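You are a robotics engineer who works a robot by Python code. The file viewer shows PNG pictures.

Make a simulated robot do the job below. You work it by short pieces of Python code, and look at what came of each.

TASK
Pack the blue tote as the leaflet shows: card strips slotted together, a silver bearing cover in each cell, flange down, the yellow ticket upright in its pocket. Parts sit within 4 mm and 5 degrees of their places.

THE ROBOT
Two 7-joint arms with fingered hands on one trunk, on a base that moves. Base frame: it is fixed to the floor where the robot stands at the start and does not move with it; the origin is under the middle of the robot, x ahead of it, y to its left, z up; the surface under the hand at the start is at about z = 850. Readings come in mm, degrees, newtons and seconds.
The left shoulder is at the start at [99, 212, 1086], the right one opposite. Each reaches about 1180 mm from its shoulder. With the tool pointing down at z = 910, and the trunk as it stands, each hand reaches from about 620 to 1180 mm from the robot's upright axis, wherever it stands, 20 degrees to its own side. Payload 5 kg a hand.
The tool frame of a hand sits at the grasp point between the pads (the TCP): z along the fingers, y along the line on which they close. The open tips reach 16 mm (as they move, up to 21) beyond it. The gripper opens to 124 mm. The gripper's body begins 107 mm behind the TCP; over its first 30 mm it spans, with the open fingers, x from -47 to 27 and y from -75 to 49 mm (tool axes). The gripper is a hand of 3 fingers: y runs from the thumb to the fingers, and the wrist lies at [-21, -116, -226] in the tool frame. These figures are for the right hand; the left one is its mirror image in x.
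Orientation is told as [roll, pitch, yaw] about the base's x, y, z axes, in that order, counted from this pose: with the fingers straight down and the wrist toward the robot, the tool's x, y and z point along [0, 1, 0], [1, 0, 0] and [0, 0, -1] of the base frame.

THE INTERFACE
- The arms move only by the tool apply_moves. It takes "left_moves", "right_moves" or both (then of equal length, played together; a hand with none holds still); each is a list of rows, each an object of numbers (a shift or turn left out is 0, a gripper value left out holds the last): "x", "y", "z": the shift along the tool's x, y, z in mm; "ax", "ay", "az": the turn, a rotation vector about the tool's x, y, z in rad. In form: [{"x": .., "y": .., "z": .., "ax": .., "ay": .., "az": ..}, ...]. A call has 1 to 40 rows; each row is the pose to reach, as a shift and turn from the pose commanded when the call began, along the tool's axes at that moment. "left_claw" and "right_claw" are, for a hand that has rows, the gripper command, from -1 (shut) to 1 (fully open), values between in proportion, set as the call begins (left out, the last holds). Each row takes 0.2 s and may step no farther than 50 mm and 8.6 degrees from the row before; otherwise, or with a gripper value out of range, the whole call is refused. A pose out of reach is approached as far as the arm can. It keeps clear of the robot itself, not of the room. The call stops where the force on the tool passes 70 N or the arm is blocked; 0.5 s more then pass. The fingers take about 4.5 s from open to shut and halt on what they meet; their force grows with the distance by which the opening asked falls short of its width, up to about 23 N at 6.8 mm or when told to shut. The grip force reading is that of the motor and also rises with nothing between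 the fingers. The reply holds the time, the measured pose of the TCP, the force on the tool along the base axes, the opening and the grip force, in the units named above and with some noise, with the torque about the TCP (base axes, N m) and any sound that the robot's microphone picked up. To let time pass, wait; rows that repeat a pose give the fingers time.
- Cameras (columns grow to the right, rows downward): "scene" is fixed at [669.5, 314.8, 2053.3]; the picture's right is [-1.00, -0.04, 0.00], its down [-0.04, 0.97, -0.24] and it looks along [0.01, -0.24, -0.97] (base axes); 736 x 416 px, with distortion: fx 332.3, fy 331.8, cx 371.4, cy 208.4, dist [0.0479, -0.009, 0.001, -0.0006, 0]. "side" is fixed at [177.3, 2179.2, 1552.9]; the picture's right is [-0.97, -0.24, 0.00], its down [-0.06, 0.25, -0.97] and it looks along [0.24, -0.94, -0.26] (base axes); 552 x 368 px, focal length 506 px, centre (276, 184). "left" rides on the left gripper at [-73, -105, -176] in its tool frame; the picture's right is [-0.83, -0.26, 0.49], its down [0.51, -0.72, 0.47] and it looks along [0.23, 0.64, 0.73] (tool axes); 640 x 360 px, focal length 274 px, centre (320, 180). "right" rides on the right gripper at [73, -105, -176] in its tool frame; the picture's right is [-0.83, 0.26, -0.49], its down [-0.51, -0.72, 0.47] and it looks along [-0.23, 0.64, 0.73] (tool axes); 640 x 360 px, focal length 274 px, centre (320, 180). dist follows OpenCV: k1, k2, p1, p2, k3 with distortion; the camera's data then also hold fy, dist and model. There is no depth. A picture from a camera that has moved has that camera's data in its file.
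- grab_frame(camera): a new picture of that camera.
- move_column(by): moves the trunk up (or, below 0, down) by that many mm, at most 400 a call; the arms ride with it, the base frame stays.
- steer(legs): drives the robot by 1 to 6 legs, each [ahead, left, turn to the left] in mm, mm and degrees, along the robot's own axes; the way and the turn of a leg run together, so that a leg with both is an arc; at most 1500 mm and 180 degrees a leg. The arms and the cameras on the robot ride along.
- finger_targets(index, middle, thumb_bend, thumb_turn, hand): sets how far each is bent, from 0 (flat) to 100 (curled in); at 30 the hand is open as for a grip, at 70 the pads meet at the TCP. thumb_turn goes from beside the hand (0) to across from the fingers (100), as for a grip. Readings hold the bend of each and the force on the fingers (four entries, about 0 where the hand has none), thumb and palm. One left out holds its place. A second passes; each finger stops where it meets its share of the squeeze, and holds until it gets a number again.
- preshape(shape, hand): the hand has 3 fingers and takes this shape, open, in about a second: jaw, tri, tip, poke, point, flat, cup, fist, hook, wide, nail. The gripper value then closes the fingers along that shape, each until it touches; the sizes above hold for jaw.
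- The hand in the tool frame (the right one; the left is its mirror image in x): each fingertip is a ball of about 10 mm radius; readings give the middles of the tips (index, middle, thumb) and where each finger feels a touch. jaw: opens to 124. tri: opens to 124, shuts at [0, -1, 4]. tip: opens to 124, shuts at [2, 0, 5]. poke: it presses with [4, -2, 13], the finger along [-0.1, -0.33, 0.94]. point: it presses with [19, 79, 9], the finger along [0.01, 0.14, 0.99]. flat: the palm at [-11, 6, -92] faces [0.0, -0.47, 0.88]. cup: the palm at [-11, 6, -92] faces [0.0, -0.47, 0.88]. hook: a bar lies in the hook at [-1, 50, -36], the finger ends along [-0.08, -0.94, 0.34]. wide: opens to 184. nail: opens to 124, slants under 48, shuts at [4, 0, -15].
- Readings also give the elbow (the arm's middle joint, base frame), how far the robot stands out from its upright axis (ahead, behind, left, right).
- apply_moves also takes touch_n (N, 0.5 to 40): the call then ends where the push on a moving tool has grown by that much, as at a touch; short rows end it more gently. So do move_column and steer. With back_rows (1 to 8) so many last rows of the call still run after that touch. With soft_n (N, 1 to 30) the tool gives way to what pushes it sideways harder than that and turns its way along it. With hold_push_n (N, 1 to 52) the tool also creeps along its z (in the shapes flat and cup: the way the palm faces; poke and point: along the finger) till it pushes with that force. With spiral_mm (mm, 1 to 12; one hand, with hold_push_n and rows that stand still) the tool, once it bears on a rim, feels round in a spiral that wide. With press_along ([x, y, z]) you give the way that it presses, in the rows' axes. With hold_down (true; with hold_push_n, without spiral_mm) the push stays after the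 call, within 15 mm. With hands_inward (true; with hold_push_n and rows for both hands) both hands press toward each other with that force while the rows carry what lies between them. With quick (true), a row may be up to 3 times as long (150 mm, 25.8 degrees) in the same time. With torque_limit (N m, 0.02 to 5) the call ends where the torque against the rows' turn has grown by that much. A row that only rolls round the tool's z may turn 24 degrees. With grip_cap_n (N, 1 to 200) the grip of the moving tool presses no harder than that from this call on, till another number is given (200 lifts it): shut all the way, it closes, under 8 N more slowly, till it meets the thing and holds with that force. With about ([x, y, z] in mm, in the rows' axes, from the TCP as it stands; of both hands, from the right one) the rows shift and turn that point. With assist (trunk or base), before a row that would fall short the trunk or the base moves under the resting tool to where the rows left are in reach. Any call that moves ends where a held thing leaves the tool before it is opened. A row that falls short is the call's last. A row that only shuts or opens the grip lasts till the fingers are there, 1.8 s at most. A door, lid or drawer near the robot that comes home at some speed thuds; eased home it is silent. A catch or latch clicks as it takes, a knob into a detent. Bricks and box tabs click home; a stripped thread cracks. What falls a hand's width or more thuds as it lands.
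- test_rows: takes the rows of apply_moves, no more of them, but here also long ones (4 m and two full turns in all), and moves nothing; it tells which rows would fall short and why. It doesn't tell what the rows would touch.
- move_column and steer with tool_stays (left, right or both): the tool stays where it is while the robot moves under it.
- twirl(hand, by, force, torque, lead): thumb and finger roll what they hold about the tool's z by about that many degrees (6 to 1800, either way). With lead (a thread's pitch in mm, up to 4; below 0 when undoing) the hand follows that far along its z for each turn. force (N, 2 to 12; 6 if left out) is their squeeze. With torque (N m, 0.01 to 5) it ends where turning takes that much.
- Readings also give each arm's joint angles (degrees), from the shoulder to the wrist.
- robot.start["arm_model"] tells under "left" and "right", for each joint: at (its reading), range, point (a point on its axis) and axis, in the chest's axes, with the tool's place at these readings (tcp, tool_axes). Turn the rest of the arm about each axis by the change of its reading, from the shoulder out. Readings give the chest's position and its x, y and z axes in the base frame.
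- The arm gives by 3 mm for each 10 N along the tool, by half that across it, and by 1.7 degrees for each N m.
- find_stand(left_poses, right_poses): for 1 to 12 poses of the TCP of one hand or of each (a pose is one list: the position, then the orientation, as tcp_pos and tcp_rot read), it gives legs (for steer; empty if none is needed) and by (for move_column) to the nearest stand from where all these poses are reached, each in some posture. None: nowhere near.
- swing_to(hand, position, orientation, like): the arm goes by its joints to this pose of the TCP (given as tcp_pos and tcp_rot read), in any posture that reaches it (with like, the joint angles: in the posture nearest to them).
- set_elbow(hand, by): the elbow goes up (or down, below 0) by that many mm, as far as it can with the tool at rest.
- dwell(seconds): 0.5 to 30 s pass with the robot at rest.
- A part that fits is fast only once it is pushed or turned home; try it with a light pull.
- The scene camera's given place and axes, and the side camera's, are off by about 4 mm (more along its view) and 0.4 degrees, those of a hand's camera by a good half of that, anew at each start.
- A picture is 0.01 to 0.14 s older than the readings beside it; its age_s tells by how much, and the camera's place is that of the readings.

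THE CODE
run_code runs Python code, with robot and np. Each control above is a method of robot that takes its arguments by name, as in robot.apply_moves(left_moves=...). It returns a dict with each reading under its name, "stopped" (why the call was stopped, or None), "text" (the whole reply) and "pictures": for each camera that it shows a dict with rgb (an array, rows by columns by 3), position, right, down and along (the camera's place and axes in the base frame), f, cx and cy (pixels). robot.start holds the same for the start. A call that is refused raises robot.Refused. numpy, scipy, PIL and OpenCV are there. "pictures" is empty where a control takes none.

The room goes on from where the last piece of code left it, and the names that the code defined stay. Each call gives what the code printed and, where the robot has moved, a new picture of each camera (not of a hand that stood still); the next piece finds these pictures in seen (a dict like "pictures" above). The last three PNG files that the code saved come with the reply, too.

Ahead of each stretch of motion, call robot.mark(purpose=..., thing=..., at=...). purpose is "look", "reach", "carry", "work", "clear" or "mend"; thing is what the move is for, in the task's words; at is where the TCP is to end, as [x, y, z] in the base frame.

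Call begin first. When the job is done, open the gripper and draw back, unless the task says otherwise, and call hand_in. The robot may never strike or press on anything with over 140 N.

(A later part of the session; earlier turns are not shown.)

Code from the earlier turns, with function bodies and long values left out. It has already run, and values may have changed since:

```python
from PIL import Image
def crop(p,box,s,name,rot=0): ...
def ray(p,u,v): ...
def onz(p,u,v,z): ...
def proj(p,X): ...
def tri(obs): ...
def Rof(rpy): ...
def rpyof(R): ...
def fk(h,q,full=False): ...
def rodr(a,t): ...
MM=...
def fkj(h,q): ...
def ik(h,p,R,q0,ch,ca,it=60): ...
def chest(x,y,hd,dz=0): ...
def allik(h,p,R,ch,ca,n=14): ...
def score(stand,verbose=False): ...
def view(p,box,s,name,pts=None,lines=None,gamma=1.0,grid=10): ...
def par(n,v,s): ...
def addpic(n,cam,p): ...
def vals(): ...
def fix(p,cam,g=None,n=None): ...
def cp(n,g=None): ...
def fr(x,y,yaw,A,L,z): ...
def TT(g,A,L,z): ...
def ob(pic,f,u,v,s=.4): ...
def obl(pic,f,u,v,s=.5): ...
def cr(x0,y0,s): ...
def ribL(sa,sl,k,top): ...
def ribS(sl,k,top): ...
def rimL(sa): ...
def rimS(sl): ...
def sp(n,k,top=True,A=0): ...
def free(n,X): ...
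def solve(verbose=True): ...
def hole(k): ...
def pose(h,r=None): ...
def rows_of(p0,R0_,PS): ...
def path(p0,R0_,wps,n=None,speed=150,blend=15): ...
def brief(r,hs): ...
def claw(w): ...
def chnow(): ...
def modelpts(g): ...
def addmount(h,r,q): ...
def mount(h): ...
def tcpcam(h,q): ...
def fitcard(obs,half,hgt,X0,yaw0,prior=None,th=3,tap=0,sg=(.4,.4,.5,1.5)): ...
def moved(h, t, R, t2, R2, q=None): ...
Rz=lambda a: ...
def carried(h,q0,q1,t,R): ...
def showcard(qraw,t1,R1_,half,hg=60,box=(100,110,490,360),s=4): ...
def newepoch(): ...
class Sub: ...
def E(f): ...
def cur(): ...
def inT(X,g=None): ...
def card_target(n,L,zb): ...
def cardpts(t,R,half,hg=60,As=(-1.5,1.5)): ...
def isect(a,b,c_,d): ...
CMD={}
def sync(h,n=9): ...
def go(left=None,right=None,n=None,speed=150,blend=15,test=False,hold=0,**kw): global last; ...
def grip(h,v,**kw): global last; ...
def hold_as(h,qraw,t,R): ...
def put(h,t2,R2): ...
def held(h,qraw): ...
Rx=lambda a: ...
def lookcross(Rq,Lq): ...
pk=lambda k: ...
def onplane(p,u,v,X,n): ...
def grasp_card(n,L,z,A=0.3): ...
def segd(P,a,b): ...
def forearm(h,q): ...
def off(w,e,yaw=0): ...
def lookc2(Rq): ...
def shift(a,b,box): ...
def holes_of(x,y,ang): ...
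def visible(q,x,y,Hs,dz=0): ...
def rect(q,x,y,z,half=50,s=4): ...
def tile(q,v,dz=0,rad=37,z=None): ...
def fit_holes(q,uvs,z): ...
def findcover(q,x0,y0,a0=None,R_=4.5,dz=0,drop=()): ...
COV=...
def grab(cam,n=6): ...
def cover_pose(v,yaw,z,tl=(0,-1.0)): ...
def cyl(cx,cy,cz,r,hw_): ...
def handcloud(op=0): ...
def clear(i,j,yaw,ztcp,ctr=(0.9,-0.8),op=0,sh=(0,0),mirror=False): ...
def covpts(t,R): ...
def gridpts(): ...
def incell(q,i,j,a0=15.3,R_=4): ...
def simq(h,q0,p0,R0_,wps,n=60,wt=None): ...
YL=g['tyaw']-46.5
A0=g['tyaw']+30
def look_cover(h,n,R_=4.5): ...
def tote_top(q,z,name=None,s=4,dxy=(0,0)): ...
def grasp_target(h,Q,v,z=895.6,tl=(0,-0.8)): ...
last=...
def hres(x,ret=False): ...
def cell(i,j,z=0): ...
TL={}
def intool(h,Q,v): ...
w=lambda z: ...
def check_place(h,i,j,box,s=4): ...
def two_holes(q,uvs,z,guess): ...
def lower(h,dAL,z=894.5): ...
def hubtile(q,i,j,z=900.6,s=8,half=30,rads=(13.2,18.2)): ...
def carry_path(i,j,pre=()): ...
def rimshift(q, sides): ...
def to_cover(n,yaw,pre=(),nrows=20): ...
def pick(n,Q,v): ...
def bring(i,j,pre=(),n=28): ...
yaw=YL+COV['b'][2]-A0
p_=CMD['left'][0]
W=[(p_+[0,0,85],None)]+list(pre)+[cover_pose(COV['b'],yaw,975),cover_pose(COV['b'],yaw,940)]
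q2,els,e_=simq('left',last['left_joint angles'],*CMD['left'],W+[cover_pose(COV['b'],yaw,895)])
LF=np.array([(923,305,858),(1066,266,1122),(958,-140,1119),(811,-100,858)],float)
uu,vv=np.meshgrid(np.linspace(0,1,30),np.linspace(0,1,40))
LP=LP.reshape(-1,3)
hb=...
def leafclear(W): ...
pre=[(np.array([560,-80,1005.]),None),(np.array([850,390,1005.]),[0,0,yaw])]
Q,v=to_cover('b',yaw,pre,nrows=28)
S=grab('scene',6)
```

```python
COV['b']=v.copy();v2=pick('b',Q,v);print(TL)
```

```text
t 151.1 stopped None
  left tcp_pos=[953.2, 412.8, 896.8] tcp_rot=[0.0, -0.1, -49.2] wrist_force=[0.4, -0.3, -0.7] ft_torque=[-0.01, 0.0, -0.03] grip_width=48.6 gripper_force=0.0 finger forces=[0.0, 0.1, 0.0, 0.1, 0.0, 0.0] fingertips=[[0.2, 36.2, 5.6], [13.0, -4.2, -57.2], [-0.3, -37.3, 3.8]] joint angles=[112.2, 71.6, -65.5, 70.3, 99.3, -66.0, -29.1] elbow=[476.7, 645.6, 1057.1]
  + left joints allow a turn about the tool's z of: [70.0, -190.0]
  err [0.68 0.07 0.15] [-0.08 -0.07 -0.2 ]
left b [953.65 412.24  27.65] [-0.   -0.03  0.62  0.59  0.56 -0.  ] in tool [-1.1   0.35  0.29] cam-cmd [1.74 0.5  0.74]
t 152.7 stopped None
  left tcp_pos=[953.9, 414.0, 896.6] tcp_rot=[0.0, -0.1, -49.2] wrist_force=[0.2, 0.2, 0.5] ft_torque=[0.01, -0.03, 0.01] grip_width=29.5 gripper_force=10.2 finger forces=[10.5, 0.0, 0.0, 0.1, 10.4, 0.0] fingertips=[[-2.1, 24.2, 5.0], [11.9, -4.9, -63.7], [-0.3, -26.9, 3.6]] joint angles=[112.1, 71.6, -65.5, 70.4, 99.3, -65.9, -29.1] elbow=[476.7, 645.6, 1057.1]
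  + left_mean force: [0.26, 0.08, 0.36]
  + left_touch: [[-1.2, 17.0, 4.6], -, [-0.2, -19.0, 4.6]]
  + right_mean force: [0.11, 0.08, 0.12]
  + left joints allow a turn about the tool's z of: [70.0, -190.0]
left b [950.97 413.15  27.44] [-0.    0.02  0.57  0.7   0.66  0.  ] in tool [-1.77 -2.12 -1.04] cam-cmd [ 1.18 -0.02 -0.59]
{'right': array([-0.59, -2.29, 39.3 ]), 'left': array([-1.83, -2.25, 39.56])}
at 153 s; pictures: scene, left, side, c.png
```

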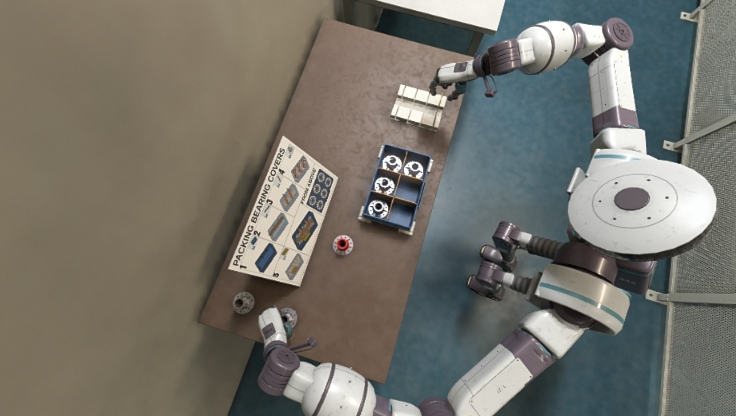

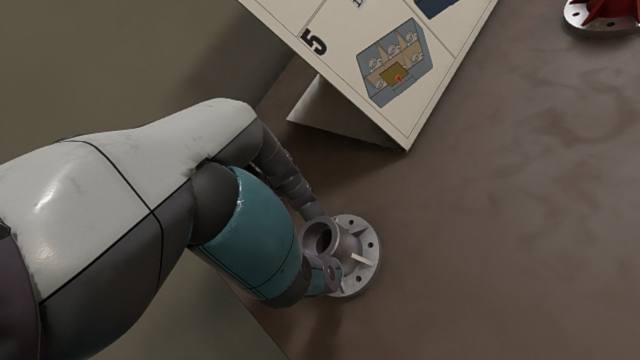

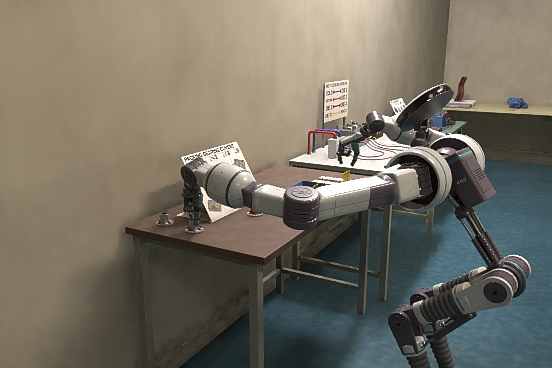

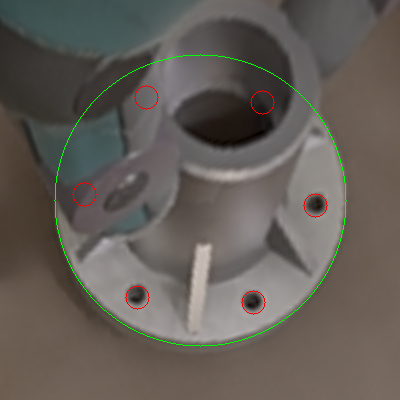

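```python
TL['left']=np.array([-1.5,-1.8,40.2])
pre=[(np.array([850,390,1008.]),None)]
print(leafclear(carry_path(-1,0,pre)))
bring(-1,0,pre,n=30)
Lq,o=check_place('left',-1,0,(170,90,470,360),4);print(o,rimshift(fix(Lq,'left'),[(0,1),(1,-1)]))
```

```text
(np.float64(42.17769503557475), (np.float64(953.0), np.float64(413.0), np.float64(919.0)))
sim [117.77  49.35 -73.09 127.54  67.44 -73.89  42.84] 1049.8193560384213 [ 571.98  489.76 1049.82] 4.6623760237464956e-08
t 159.0 stopped None
  left tcp_pos=[547.1, -51.2, 914.1] tcp_rot=[-0.3, 0.0, -60.9] wrist_force=[0.7, -0.6, -1.1] ft_torque=[0.0, 0.01, 0.01] grip_width=27.5 gripper_force=10.2 finger forces=[10.1, 0.0, 0.1, 0.0, 10.0, 0.0] fingertips=[[-2.1, 24.2, 5.0], [11.7, -1.8, -70.7], [-0.3, -26.9, 3.6]] joint angles=[118.5, 49.5, -74.1, 127.6, 67.5, -73.2, 43.5] elbow=[573.4, 486.5, 1054.8]
  + left_touch: [[-1.8, 17.0, 4.9], -, [-0.8, -19.9, 4.2]]
  + left joints allow a turn about the tool's z of: [210.0, -140.0]
  err [-0.64 -0.03 -0.9 ] [-0.15  0.26  0.17]
offset by cam pose [  0.03  -0.82 874.13] by reading [ -0.77  -0.35 873.91]
[-0.37 -0.58] {(0, 1): (np.float64(3.6), np.float64(0.0), 4), (1, -1): (np.float64(-2.1), np.float64(0.1), 36)}
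at 159 s; pictures: scene, left, side, a.png
```

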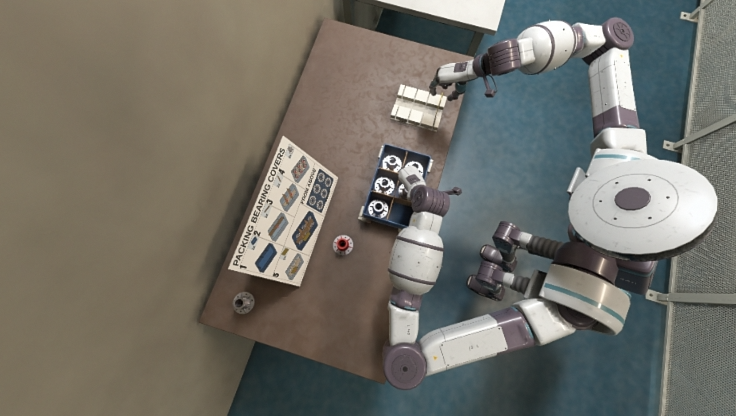

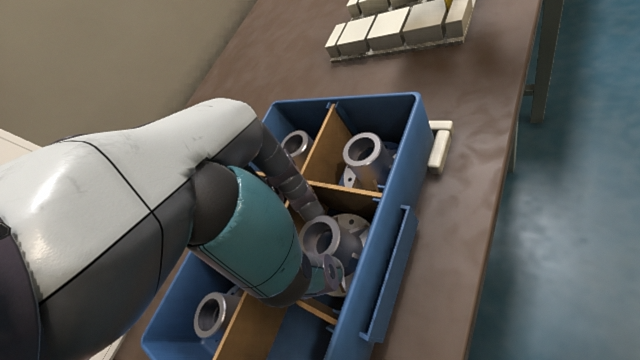

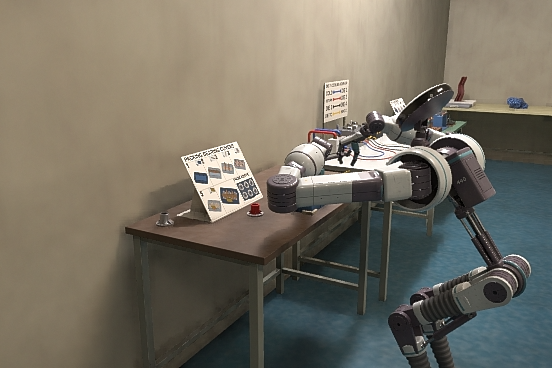

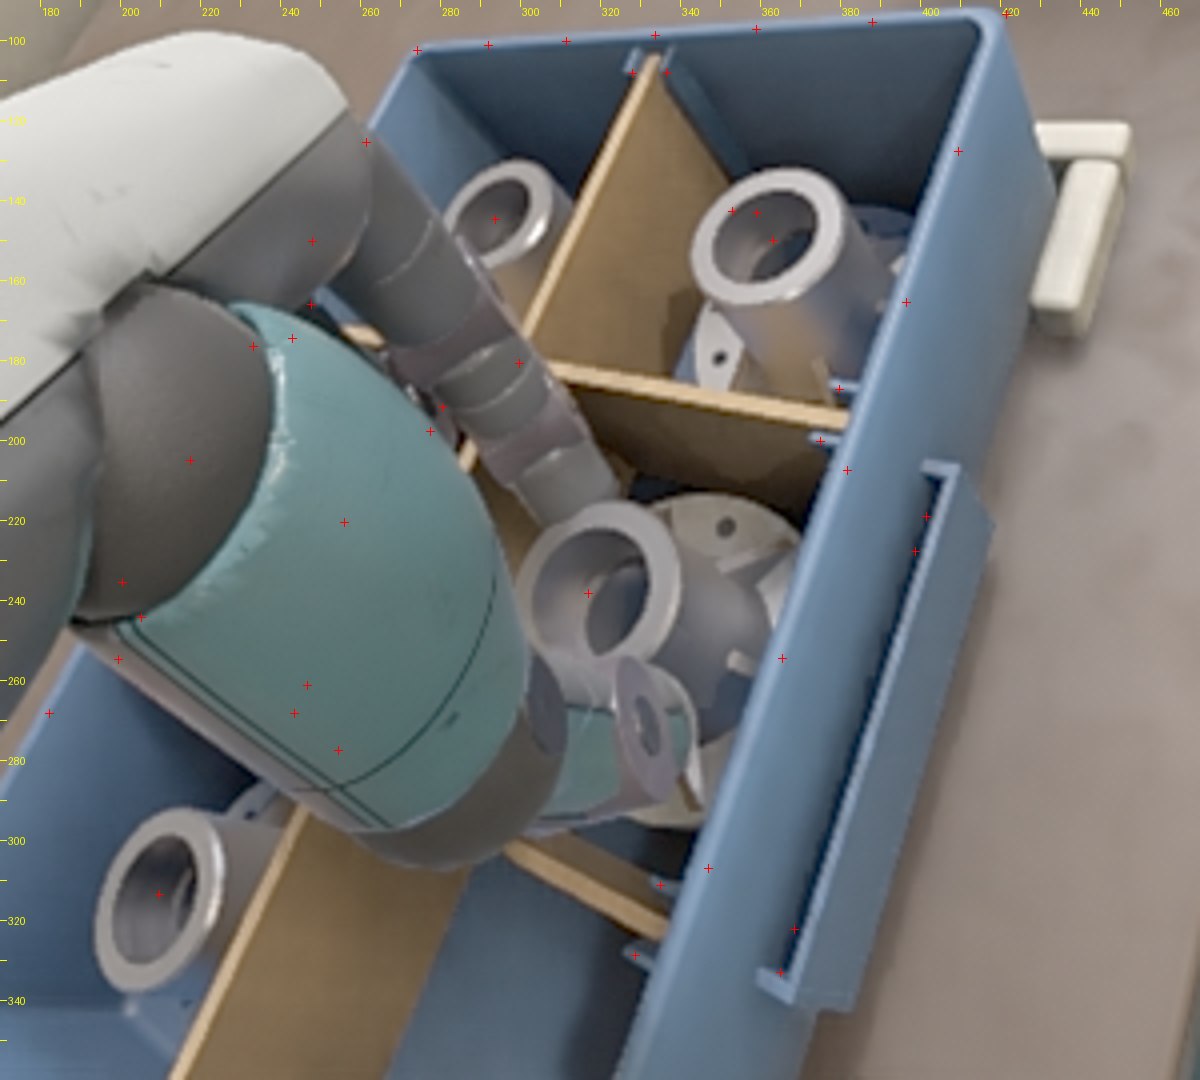

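```python
Q=grab('left',6);q=fix(Q,'left');p,R=tcpcam('left',Q);print(p,rimshift(q,[(0,1),(1,-1)]))
zt=p[2]-TL['left'][2]+40.6
Image.fromarray(np.hstack([hubtile(q,-1,0,zt),hubtile(q,-1,-1),hubtile(q,1,1)])).save('a.png')
tote_top(q,916,'b.png')
```

```text
[547.7  -51.82 914.33] {(0, 1): (np.float64(3.6), np.float64(0.0), 5), (1, -1): (np.float64(-2.1), np.float64(0.1), 36)}
at 159 s; pictures: a.png, b.png
```

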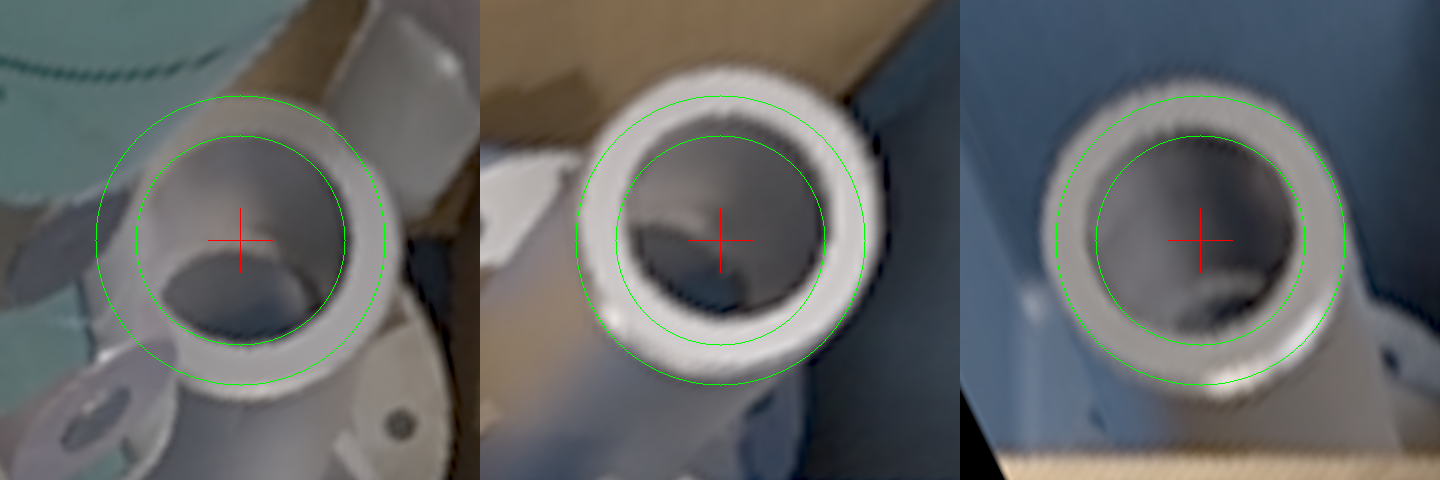

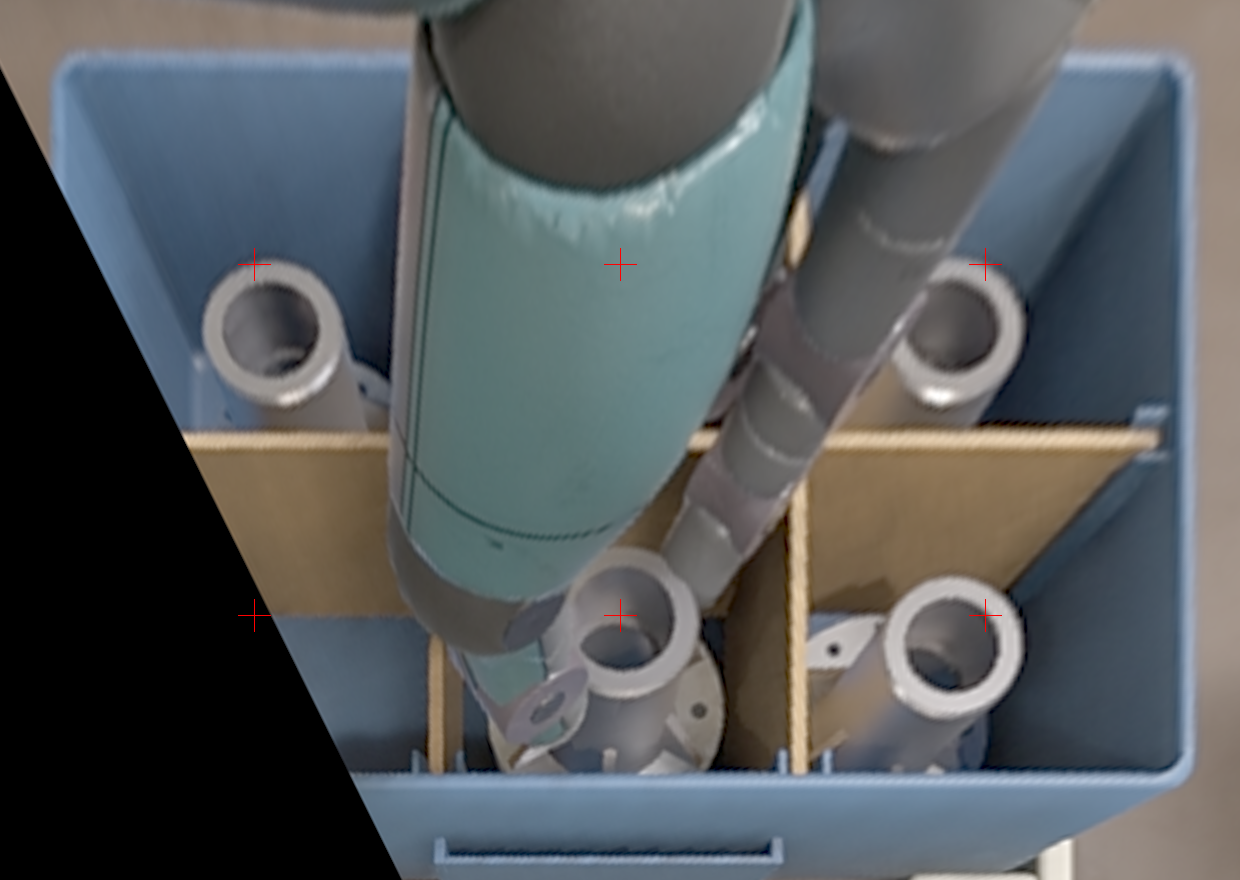

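```python
lower('left',(1.5,0.5),896.5)
Q=grab('left',6);q=fix(Q,'left');p,R=tcpcam('left',Q);print(p,rimshift(q,[(0,1),(1,-1)]),inT(q['position']))
Image.fromarray(np.hstack([hubtile(q,-1,0),hubtile(q,-1,-1),hubtile(q,1,1)])).save('a.png')
tote_top(q,913.6,'b.png');
```

```text
t 160.7 stopped stopped in row 6 (left hand): the force on the tool changed by as much as was asked; the commanded pose now lies on the row's line, as far along as the tool got
  left tcp_pos=[548.8, -50.0, 901.4] tcp_rot=[-0.3, 0.0, -60.9] wrist_force=[0.3, -0.2, -1.5] ft_torque=[-0.03, 0.01, -0.01] grip_width=27.1 gripper_force=10.3 finger forces=[10.2, 0.0, 0.1, 0.0, 10.0, 0.0] fingertips=[[-2.1, 24.2, 5.0], [11.7, -1.8, -70.7], [-0.3, -26.9, 3.6]] joint angles=[117.1, 49.8, -74.4, 127.6, 66.2, -72.5, 43.1] elbow=[570.6, 494.6, 1049.7]
  + left_touch: [[-2.5, 17.4, 5.9], -, [-1.1, -19.4, 3.4]]
  + left joints allow a turn about the tool's z of: [210.0, -140.0]
  + stopped in row 6 (left hand): the force on the tool changed by as much as was asked; the commanded pose now lies on the row's line, as far along as the tool got
left cmd-meas [ 0.37 -0.41  0.43] [ 0.09 -0.31 -0.16] rms 0.4478275830946529
[549.49 -49.86 900.6 ] {(0, 1): (np.float64(1.8), np.float64(0.4), 4), (1, -1): (np.float64(-1.7), np.float64(0.1), 36)} [-166.89   26.37 1076.65]
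at 161 s; pictures: scene, left, side, a.png, b.png
```

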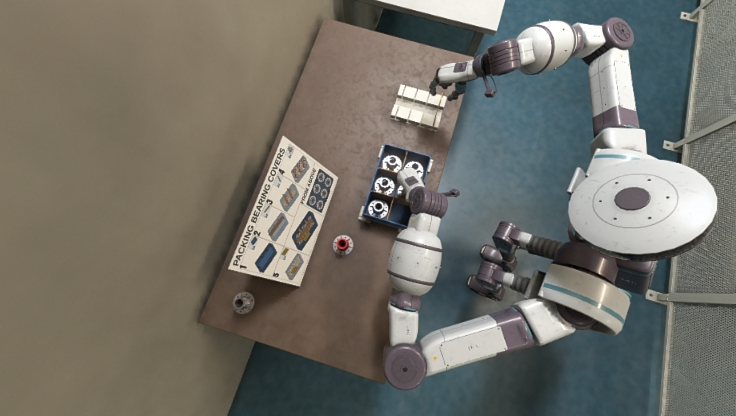

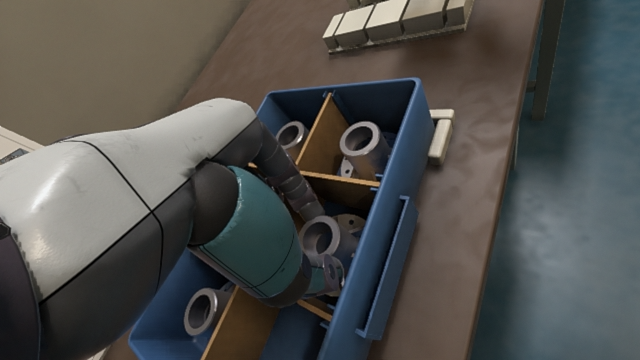

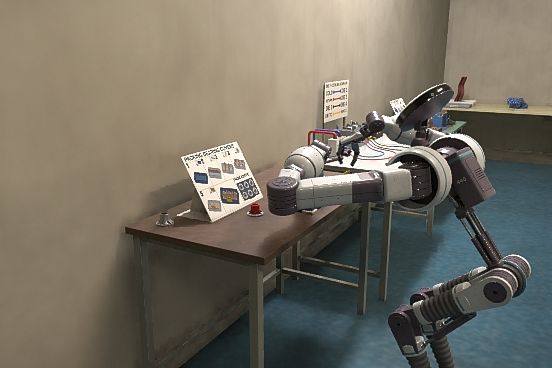

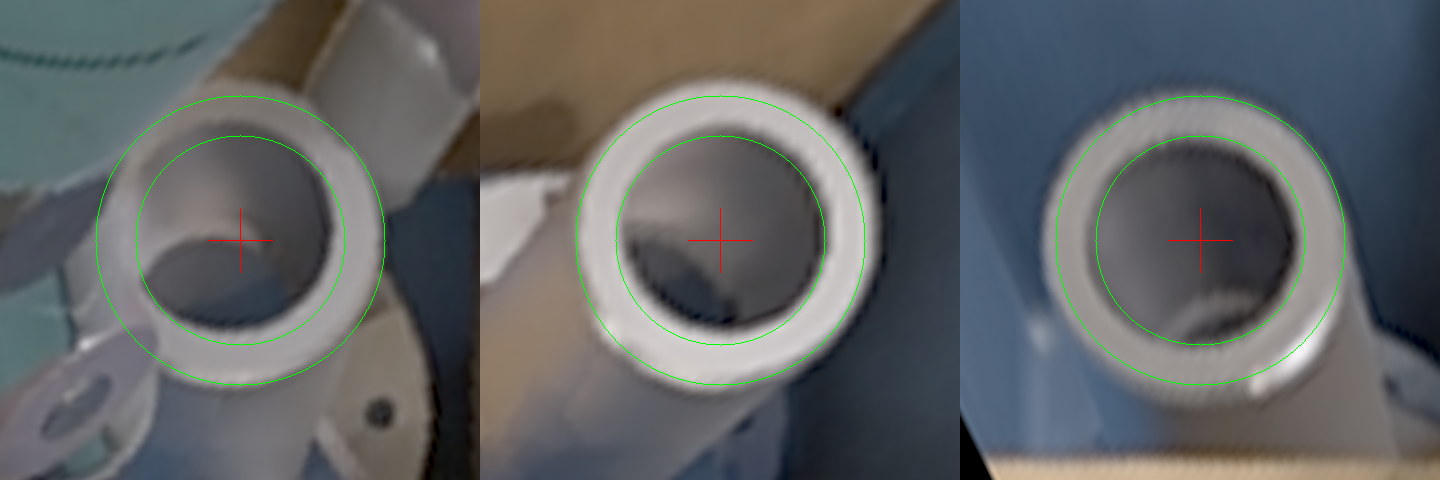

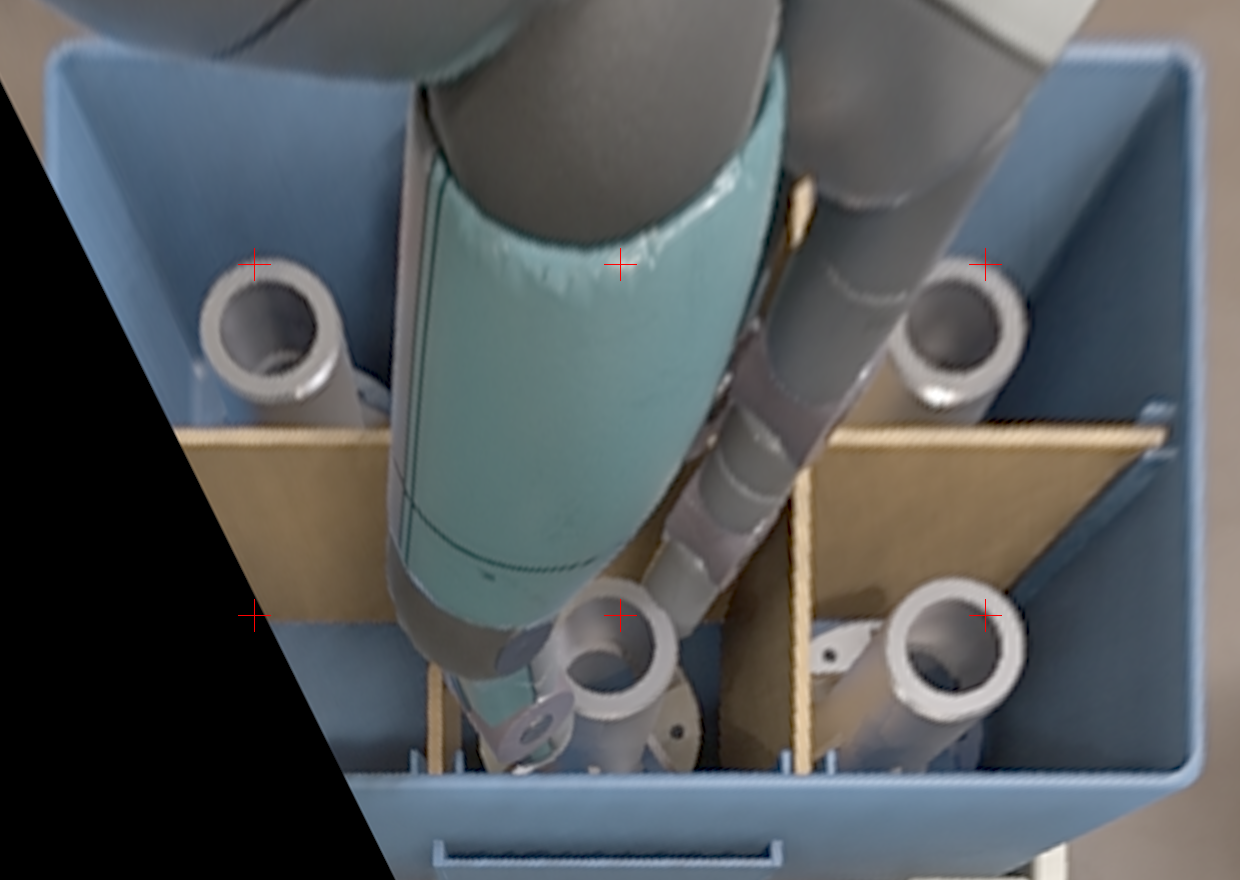

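```python
robot.mark(purpose='clear',thing='silver bearing cover',at=(CMD['left'][0]+[0,0,75]).tolist())
grip('left',claw(40))
Q=grab('left',4);q=fix(Q,'left');Image.fromarray(np.hstack([hubtile(q,-1,0),hubtile(q,-1,-1),hubtile(q,1,1)])).save('a.png')
p_=CMD['left'][0]
for yaw in (YL+COV['a'][2]-A0,-50):
    pre=[(np.array([580,10,1005.]),None),(np.array([860,400,1005.]),[0,0,yaw]),(np.array([1020,425,1000.]),[0,0,yaw])]
    W=[(p_+[0,0,75],None)]+list(pre)+[cover_pose(COV['a'],yaw,975),cover_pose(COV['a'],yaw,940),cover_pose(COV['a'],yaw,895)]
    q2,els,e_=simq('left',last['left_joint angles'],*CMD['left'],W);print(yaw,'sim',q2,els[:,2].min(),els[-1],e_,leafclear(W))
    go(left=W,n=36,blend=14,test=True)
print(MM['left']['rg'])
```

```text
t 162.3 stopped None
  left tcp_pos=[548.4, -51.7, 901.7] tcp_rot=[-0.3, 0.0, -60.9] wrist_force=[0.0, -0.3, 0.6] ft_torque=[-0.01, 0.0, 0.02] grip_width=39.1 gripper_force=0.2 finger forces=[0.0, 0.0, 0.0, 0.0, 0.0, 0.0] fingertips=[[-1.5, 29.7, 6.2], [12.5, -4.1, -59.3], [0.0, -30.5, 3.6]] joint angles=[117.1, 49.7, -74.4, 127.5, 66.2, -72.5, 43.2] elbow=[571.1, 494.7, 1046.3]
  + left_mean force: [-0.04, -0.14, -0.01]
  + right_mean force: [-0.15, -0.03, 0.14]
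  + left joints allow a turn about the tool's z of: [210.0, -140.0]
-57.1 sim [-53.62 136.05  98.65  20.55 113.74 -73.8  -59.19] 900.9490210598262 [ 547.27  552.11 1082.91] 88.23600296549155 (np.float64(42.15724484289717), (np.float64(1084.0), np.float64(378.0), np.float64(981.0)))
left hand would fall short: row 29, 30, 31, 32, 33, 34, 35, 36 (row 29: the arm is stretched; short by 28.0 mm and 0.0 degrees; no clear posture reaches the last pose from here; it does with the base 71.0 mm ahead and 71.0 to the left; it does with the tool turned by [16.0, -25.0, 0.0] degrees about the base axes; with assist the robot looks for a place from which the rows are in reach)
left fingertips at the last pose, as now bent (base frame): [[1119.0, 337.0, 889.0], [1112.0, 372.0, 954.0], [1087.0, 389.0, 892.0]]
-50 sim [ -66.  -23. -147.    2. -164. -115.  172.] 839.2951496962538 [-340.3   319.02 1208.7 ] 1986.5364443546139 (np.float64(49.64854571627708), (np.float64(1084.0), np.float64(378.0), np.float64(981.0)))
left hand would fall short: row 29, 30, 31, 32, 33, 34, 35, 36 (row 29: the arm is stretched; short by 4.0 mm and 0.0 degrees; the last pose is in reach with the trunk moved by -100.0 mm; with assist the robot looks for a place from which the rows are in reach)
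left fingertips at the last pose, as now bent (base frame): [[1122.0, 339.0, 889.0], [1110.0, 373.0, 954.0], [1084.0, 386.0, 892.0]]
[[ -66.  170.]
 [ -23.  147.]
 [-147.  147.]
 [   2.  144.]
 [-164.  164.]
 [-115.  115.]
 [-172.  172.]]
at 162 s; pictures: scene, left, side, a.png
```

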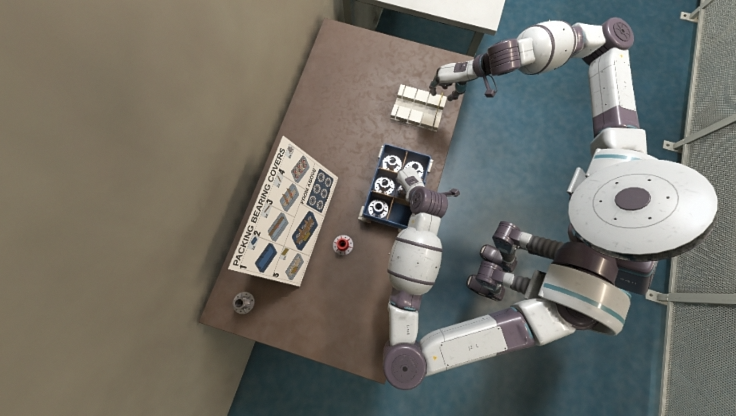

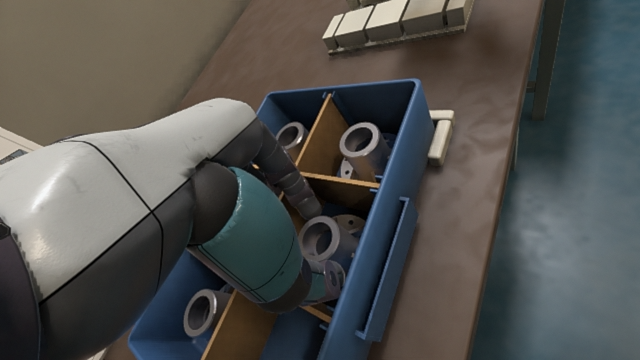

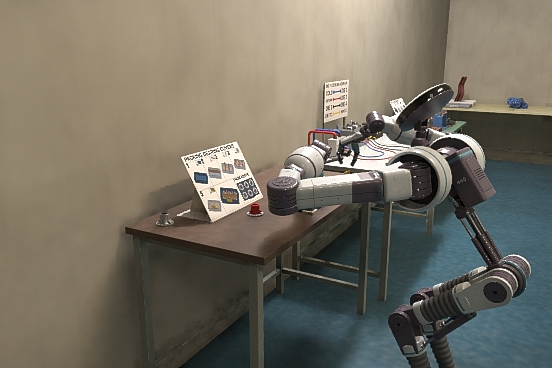

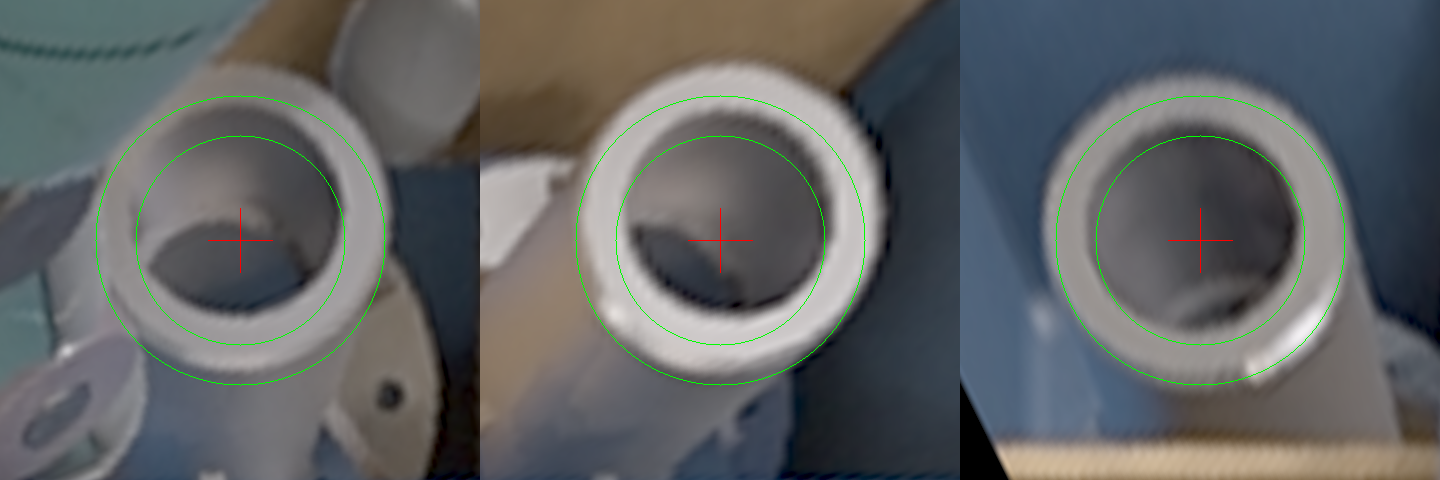

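```python
yaw=-2.0
pre=[(np.array([580,10,1005.]),None),(np.array([930,385,1005.]),[0,0,yaw-10])]
W=[(p_+[0,0,75],None)]+list(pre)+[cover_pose(COV['a'],yaw,975),cover_pose(COV['a'],yaw,940),cover_pose(COV['a'],yaw,895)]
q2,els,e_=simq('left',last['left_joint angles'],*CMD['left'],W);print(yaw,'sim',q2,els[:,2].min(),els[-1],e_,leafclear(W),leafclear(W[:-1]),leafclear(W[:-2]))
go(left=W,n=36,blend=14,test=True)
S=fix(grab('scene',4),'scene');S2=fix(grab('side',4),'side')
ed=[LF[0]+(LF[1]-LF[0])*t for t in np.linspace(0,1,5)]
view(S,(210,250,320,330),9,'a.png',ed+[np.r_[COV['a'][:2],897]],gamma=.7);view(S2,(150,140,240,235),9,'b.png',ed+[np.r_[COV['a'][:2],897]],gamma=.7)
view(S,(400,165,480,225),12,'c.png',[q['position']],gamma=.7)
print(findcover(S,*COV['a']))
```

```text
-2.0 sim [119.72  52.   -70.69  48.84  65.12 -63.15  20.71] 1047.1445646800385 [ 566.2   511.04 1065.66] 1.717686742997287e-07 (np.float64(40.001317967379826), (np.float64(904.0), np.float64(357.0), np.float64(1005.0))) (np.float64(38.82357151082535), (np.float64(909.0), np.float64(363.0), np.float64(1005.0))) (np.float64(39.586163241781406), (np.float64(905.0), np.float64(358.0), np.float64(1005.0)))
every row is in reach
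left fingertips at the last pose, as now bent (base frame): [[1134.0, 361.0, 889.0], [1101.0, 375.0, 954.0], [1073.0, 364.0, 892.0]]
(array([1105.76,  363.43,   17.62]), array([-0.  ,  0.21,  0.05,  0.19,  0.17,  0.  ]))
at 162 s; pictures: scene, side, a.png, b.png, c.png
```

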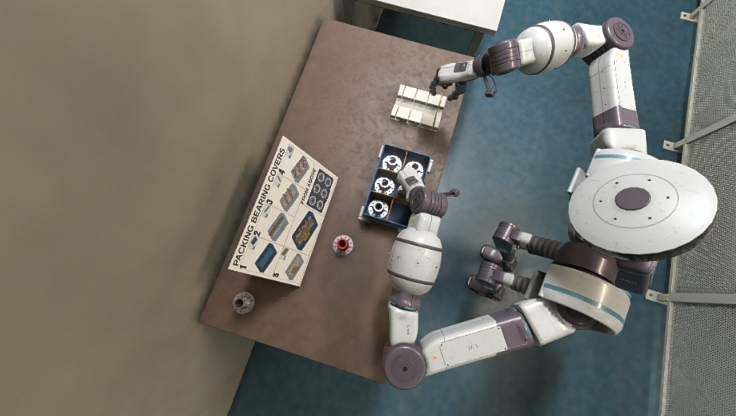

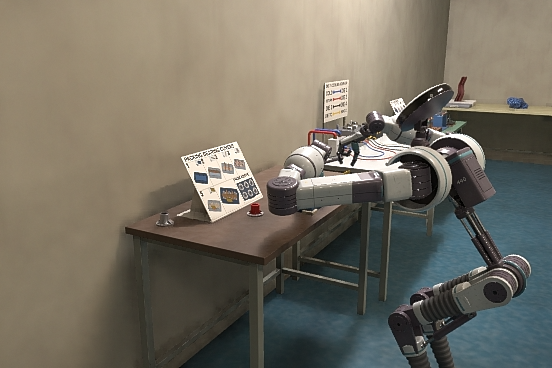

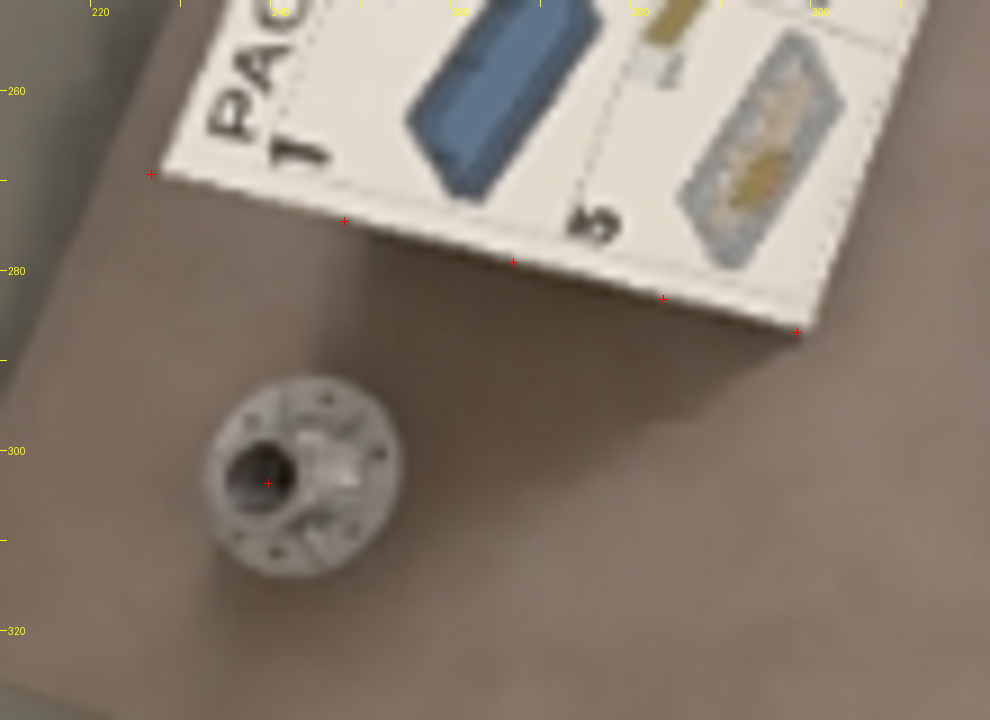

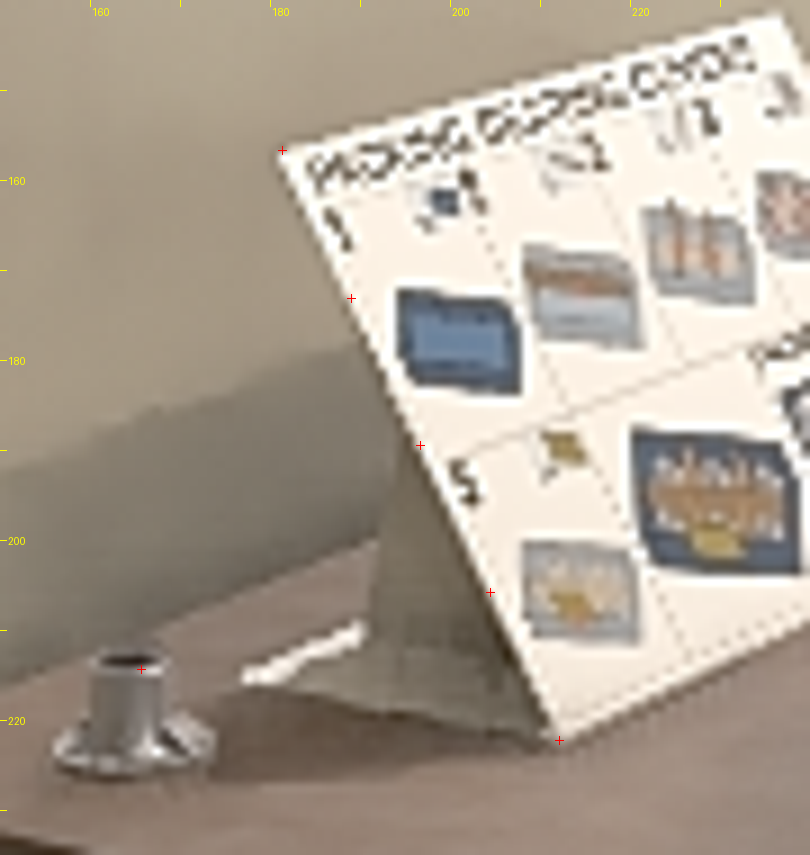

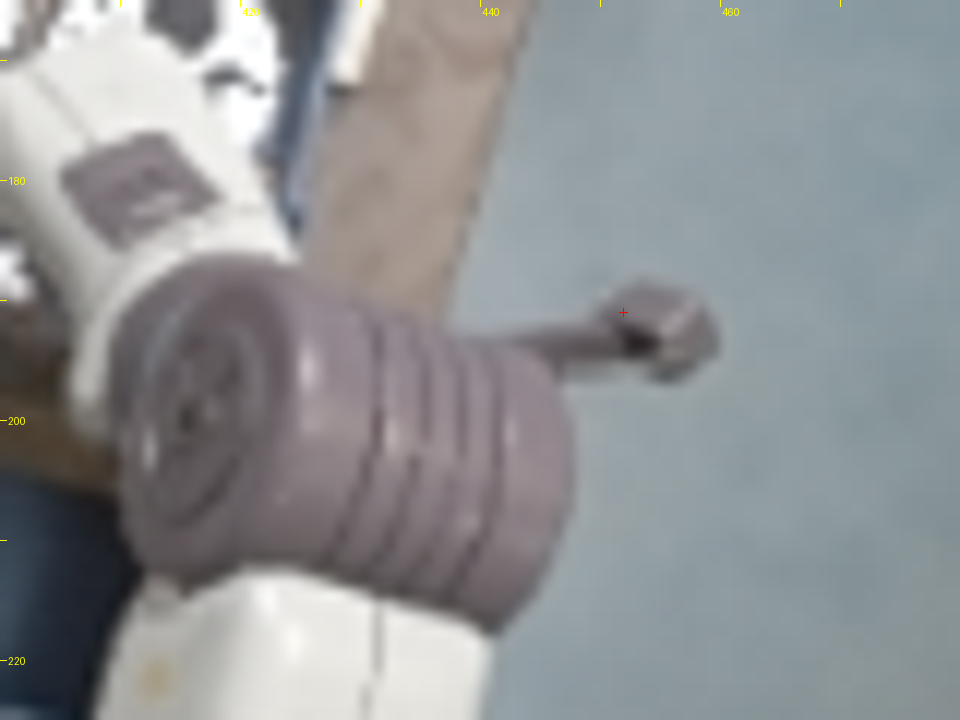

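```python
w1=onz(S,(255.5,341.5),0);w2=onz(S,(215,415),0);b1=onz(S,(200,322),856);b2=onz(S,(325,19),856);print(w1,w2,b1,b2)
for a_,b_ in((w1,w2),(b1,b2)):
    a_=np.ravel(a_);b_=np.ravel(b_);d=(b_-a_)[:2];d/=np.linalg.norm(d);nn=np.array([d[1],-d[0]]);print(np.degrees(np.arctan2(d[1],d[0])),abs(nn@(np.array(COV['a'][:2])-a_[:2])))
```

```text
Traceback (most recent call last):
  File "code88", line 1, in <module>
    w1=onz(S,(255.5,341.5),0);w2=onz(S,(215,415),0);b1=onz(S,(200,322),856);b2=onz(S,(325,19),856);print(w1,w2,b1,b2)
TypeError: onz() missing 1 required positional argument: 'z'
at 162 s; pictures: none, as the robot has not moved
```

```python
w1=onz(S,255.5,341.5,0);w2=onz(S,215,415,0);b1=onz(S,200,322,856);b2=onz(S,325,19,856);print(w1,w2,b1,b2)
for a_,b_ in((w1,w2),(b1,b2)):
    a_=np.ravel(a_);b_=np.ravel(b_);d=(b_-a_)[:2];d/=np.linalg.norm(d);nn=np.array([d[1],-d[0]]);print(np.degrees(np.arctan2(d[1],d[0])),abs(nn@(np.array(COV['a'][:2])-a_[:2])))
```

```text
[1320.88  607.23    0.  ] [1486.88  976.44    0.  ] [1241.67  428.29  856.  ] [ 908.62 -813.28  856.  ]
65.79134572751214 99.42141620267975
-105.0157806943696 117.66799726947181
at 162 s; pictures: none, as the robot has not moved
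```

```python
yaw=-1.0;COV['a']=[1103.5,364.2,18.6]
pre=[(np.array([580,10,1005.]),None),(np.array([925,400,1005.]),[0,0,yaw-14])]
W=[(p_+[0,0,75],None)]+list(pre)+[cover_pose(COV['a'],yaw,975),cover_pose(COV['a'],yaw,940)]
print(leafclear(W))
Q,v=to_cover('a',yaw,pre,nrows=32)
S=grab('scene',6);tote_top(fix(S,'scene'),900.6,'b.png')
view(fix(Q,'left'),(0,0,640,360),2,'c.png',[LF[0]+(LF[1]-LF[0])*t for t in np.linspace(0,.8,9)],gamma=.7)
```

```text
(np.float64(51.21618222152806), (np.float64(907.0), np.float64(380.0), np.float64(1005.0)))
sim [119.81  51.83 -70.85  48.76  64.49 -63.35  21.93] 1047.150256785231 [ 566.78  509.69 1065.97] 1.7868989185129344e-07
t 169.0 stopped None
  left tcp_pos=[1105.5, 362.8, 938.1] tcp_rot=[0.0, -0.1, -1.0] wrist_force=[0.1, -1.1, -0.9] ft_torque=[0.02, 0.0, -0.01] grip_width=39.0 gripper_force=0.1 finger forces=[0.1, 0.0, 0.0, 0.1, 0.0, 0.0] fingertips=[[-1.5, 29.7, 6.2], [13.5, -3.6, -56.6], [0.0, -30.5, 3.6]] joint angles=[123.3, 50.8, -70.6, 46.9, 64.5, -66.3, 20.2] elbow=[568.4, 498.6, 1083.7]
  + left joints allow a turn about the tool's z of: [40.0, -60.0]
  err [ 1.   -1.38 -1.9 ] [-0.  -0.1 -0. ]
left a [1103.27  365.42   18.48] [-0.    0.    0.6   0.72  0.5   0.32] in tool [ 1.61 -4.12 39.95] cam-cmd [ 2.82 -0.48 -2.95]
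at 169 s; pictures: scene, left, side, a.png, b.png, c.png
```

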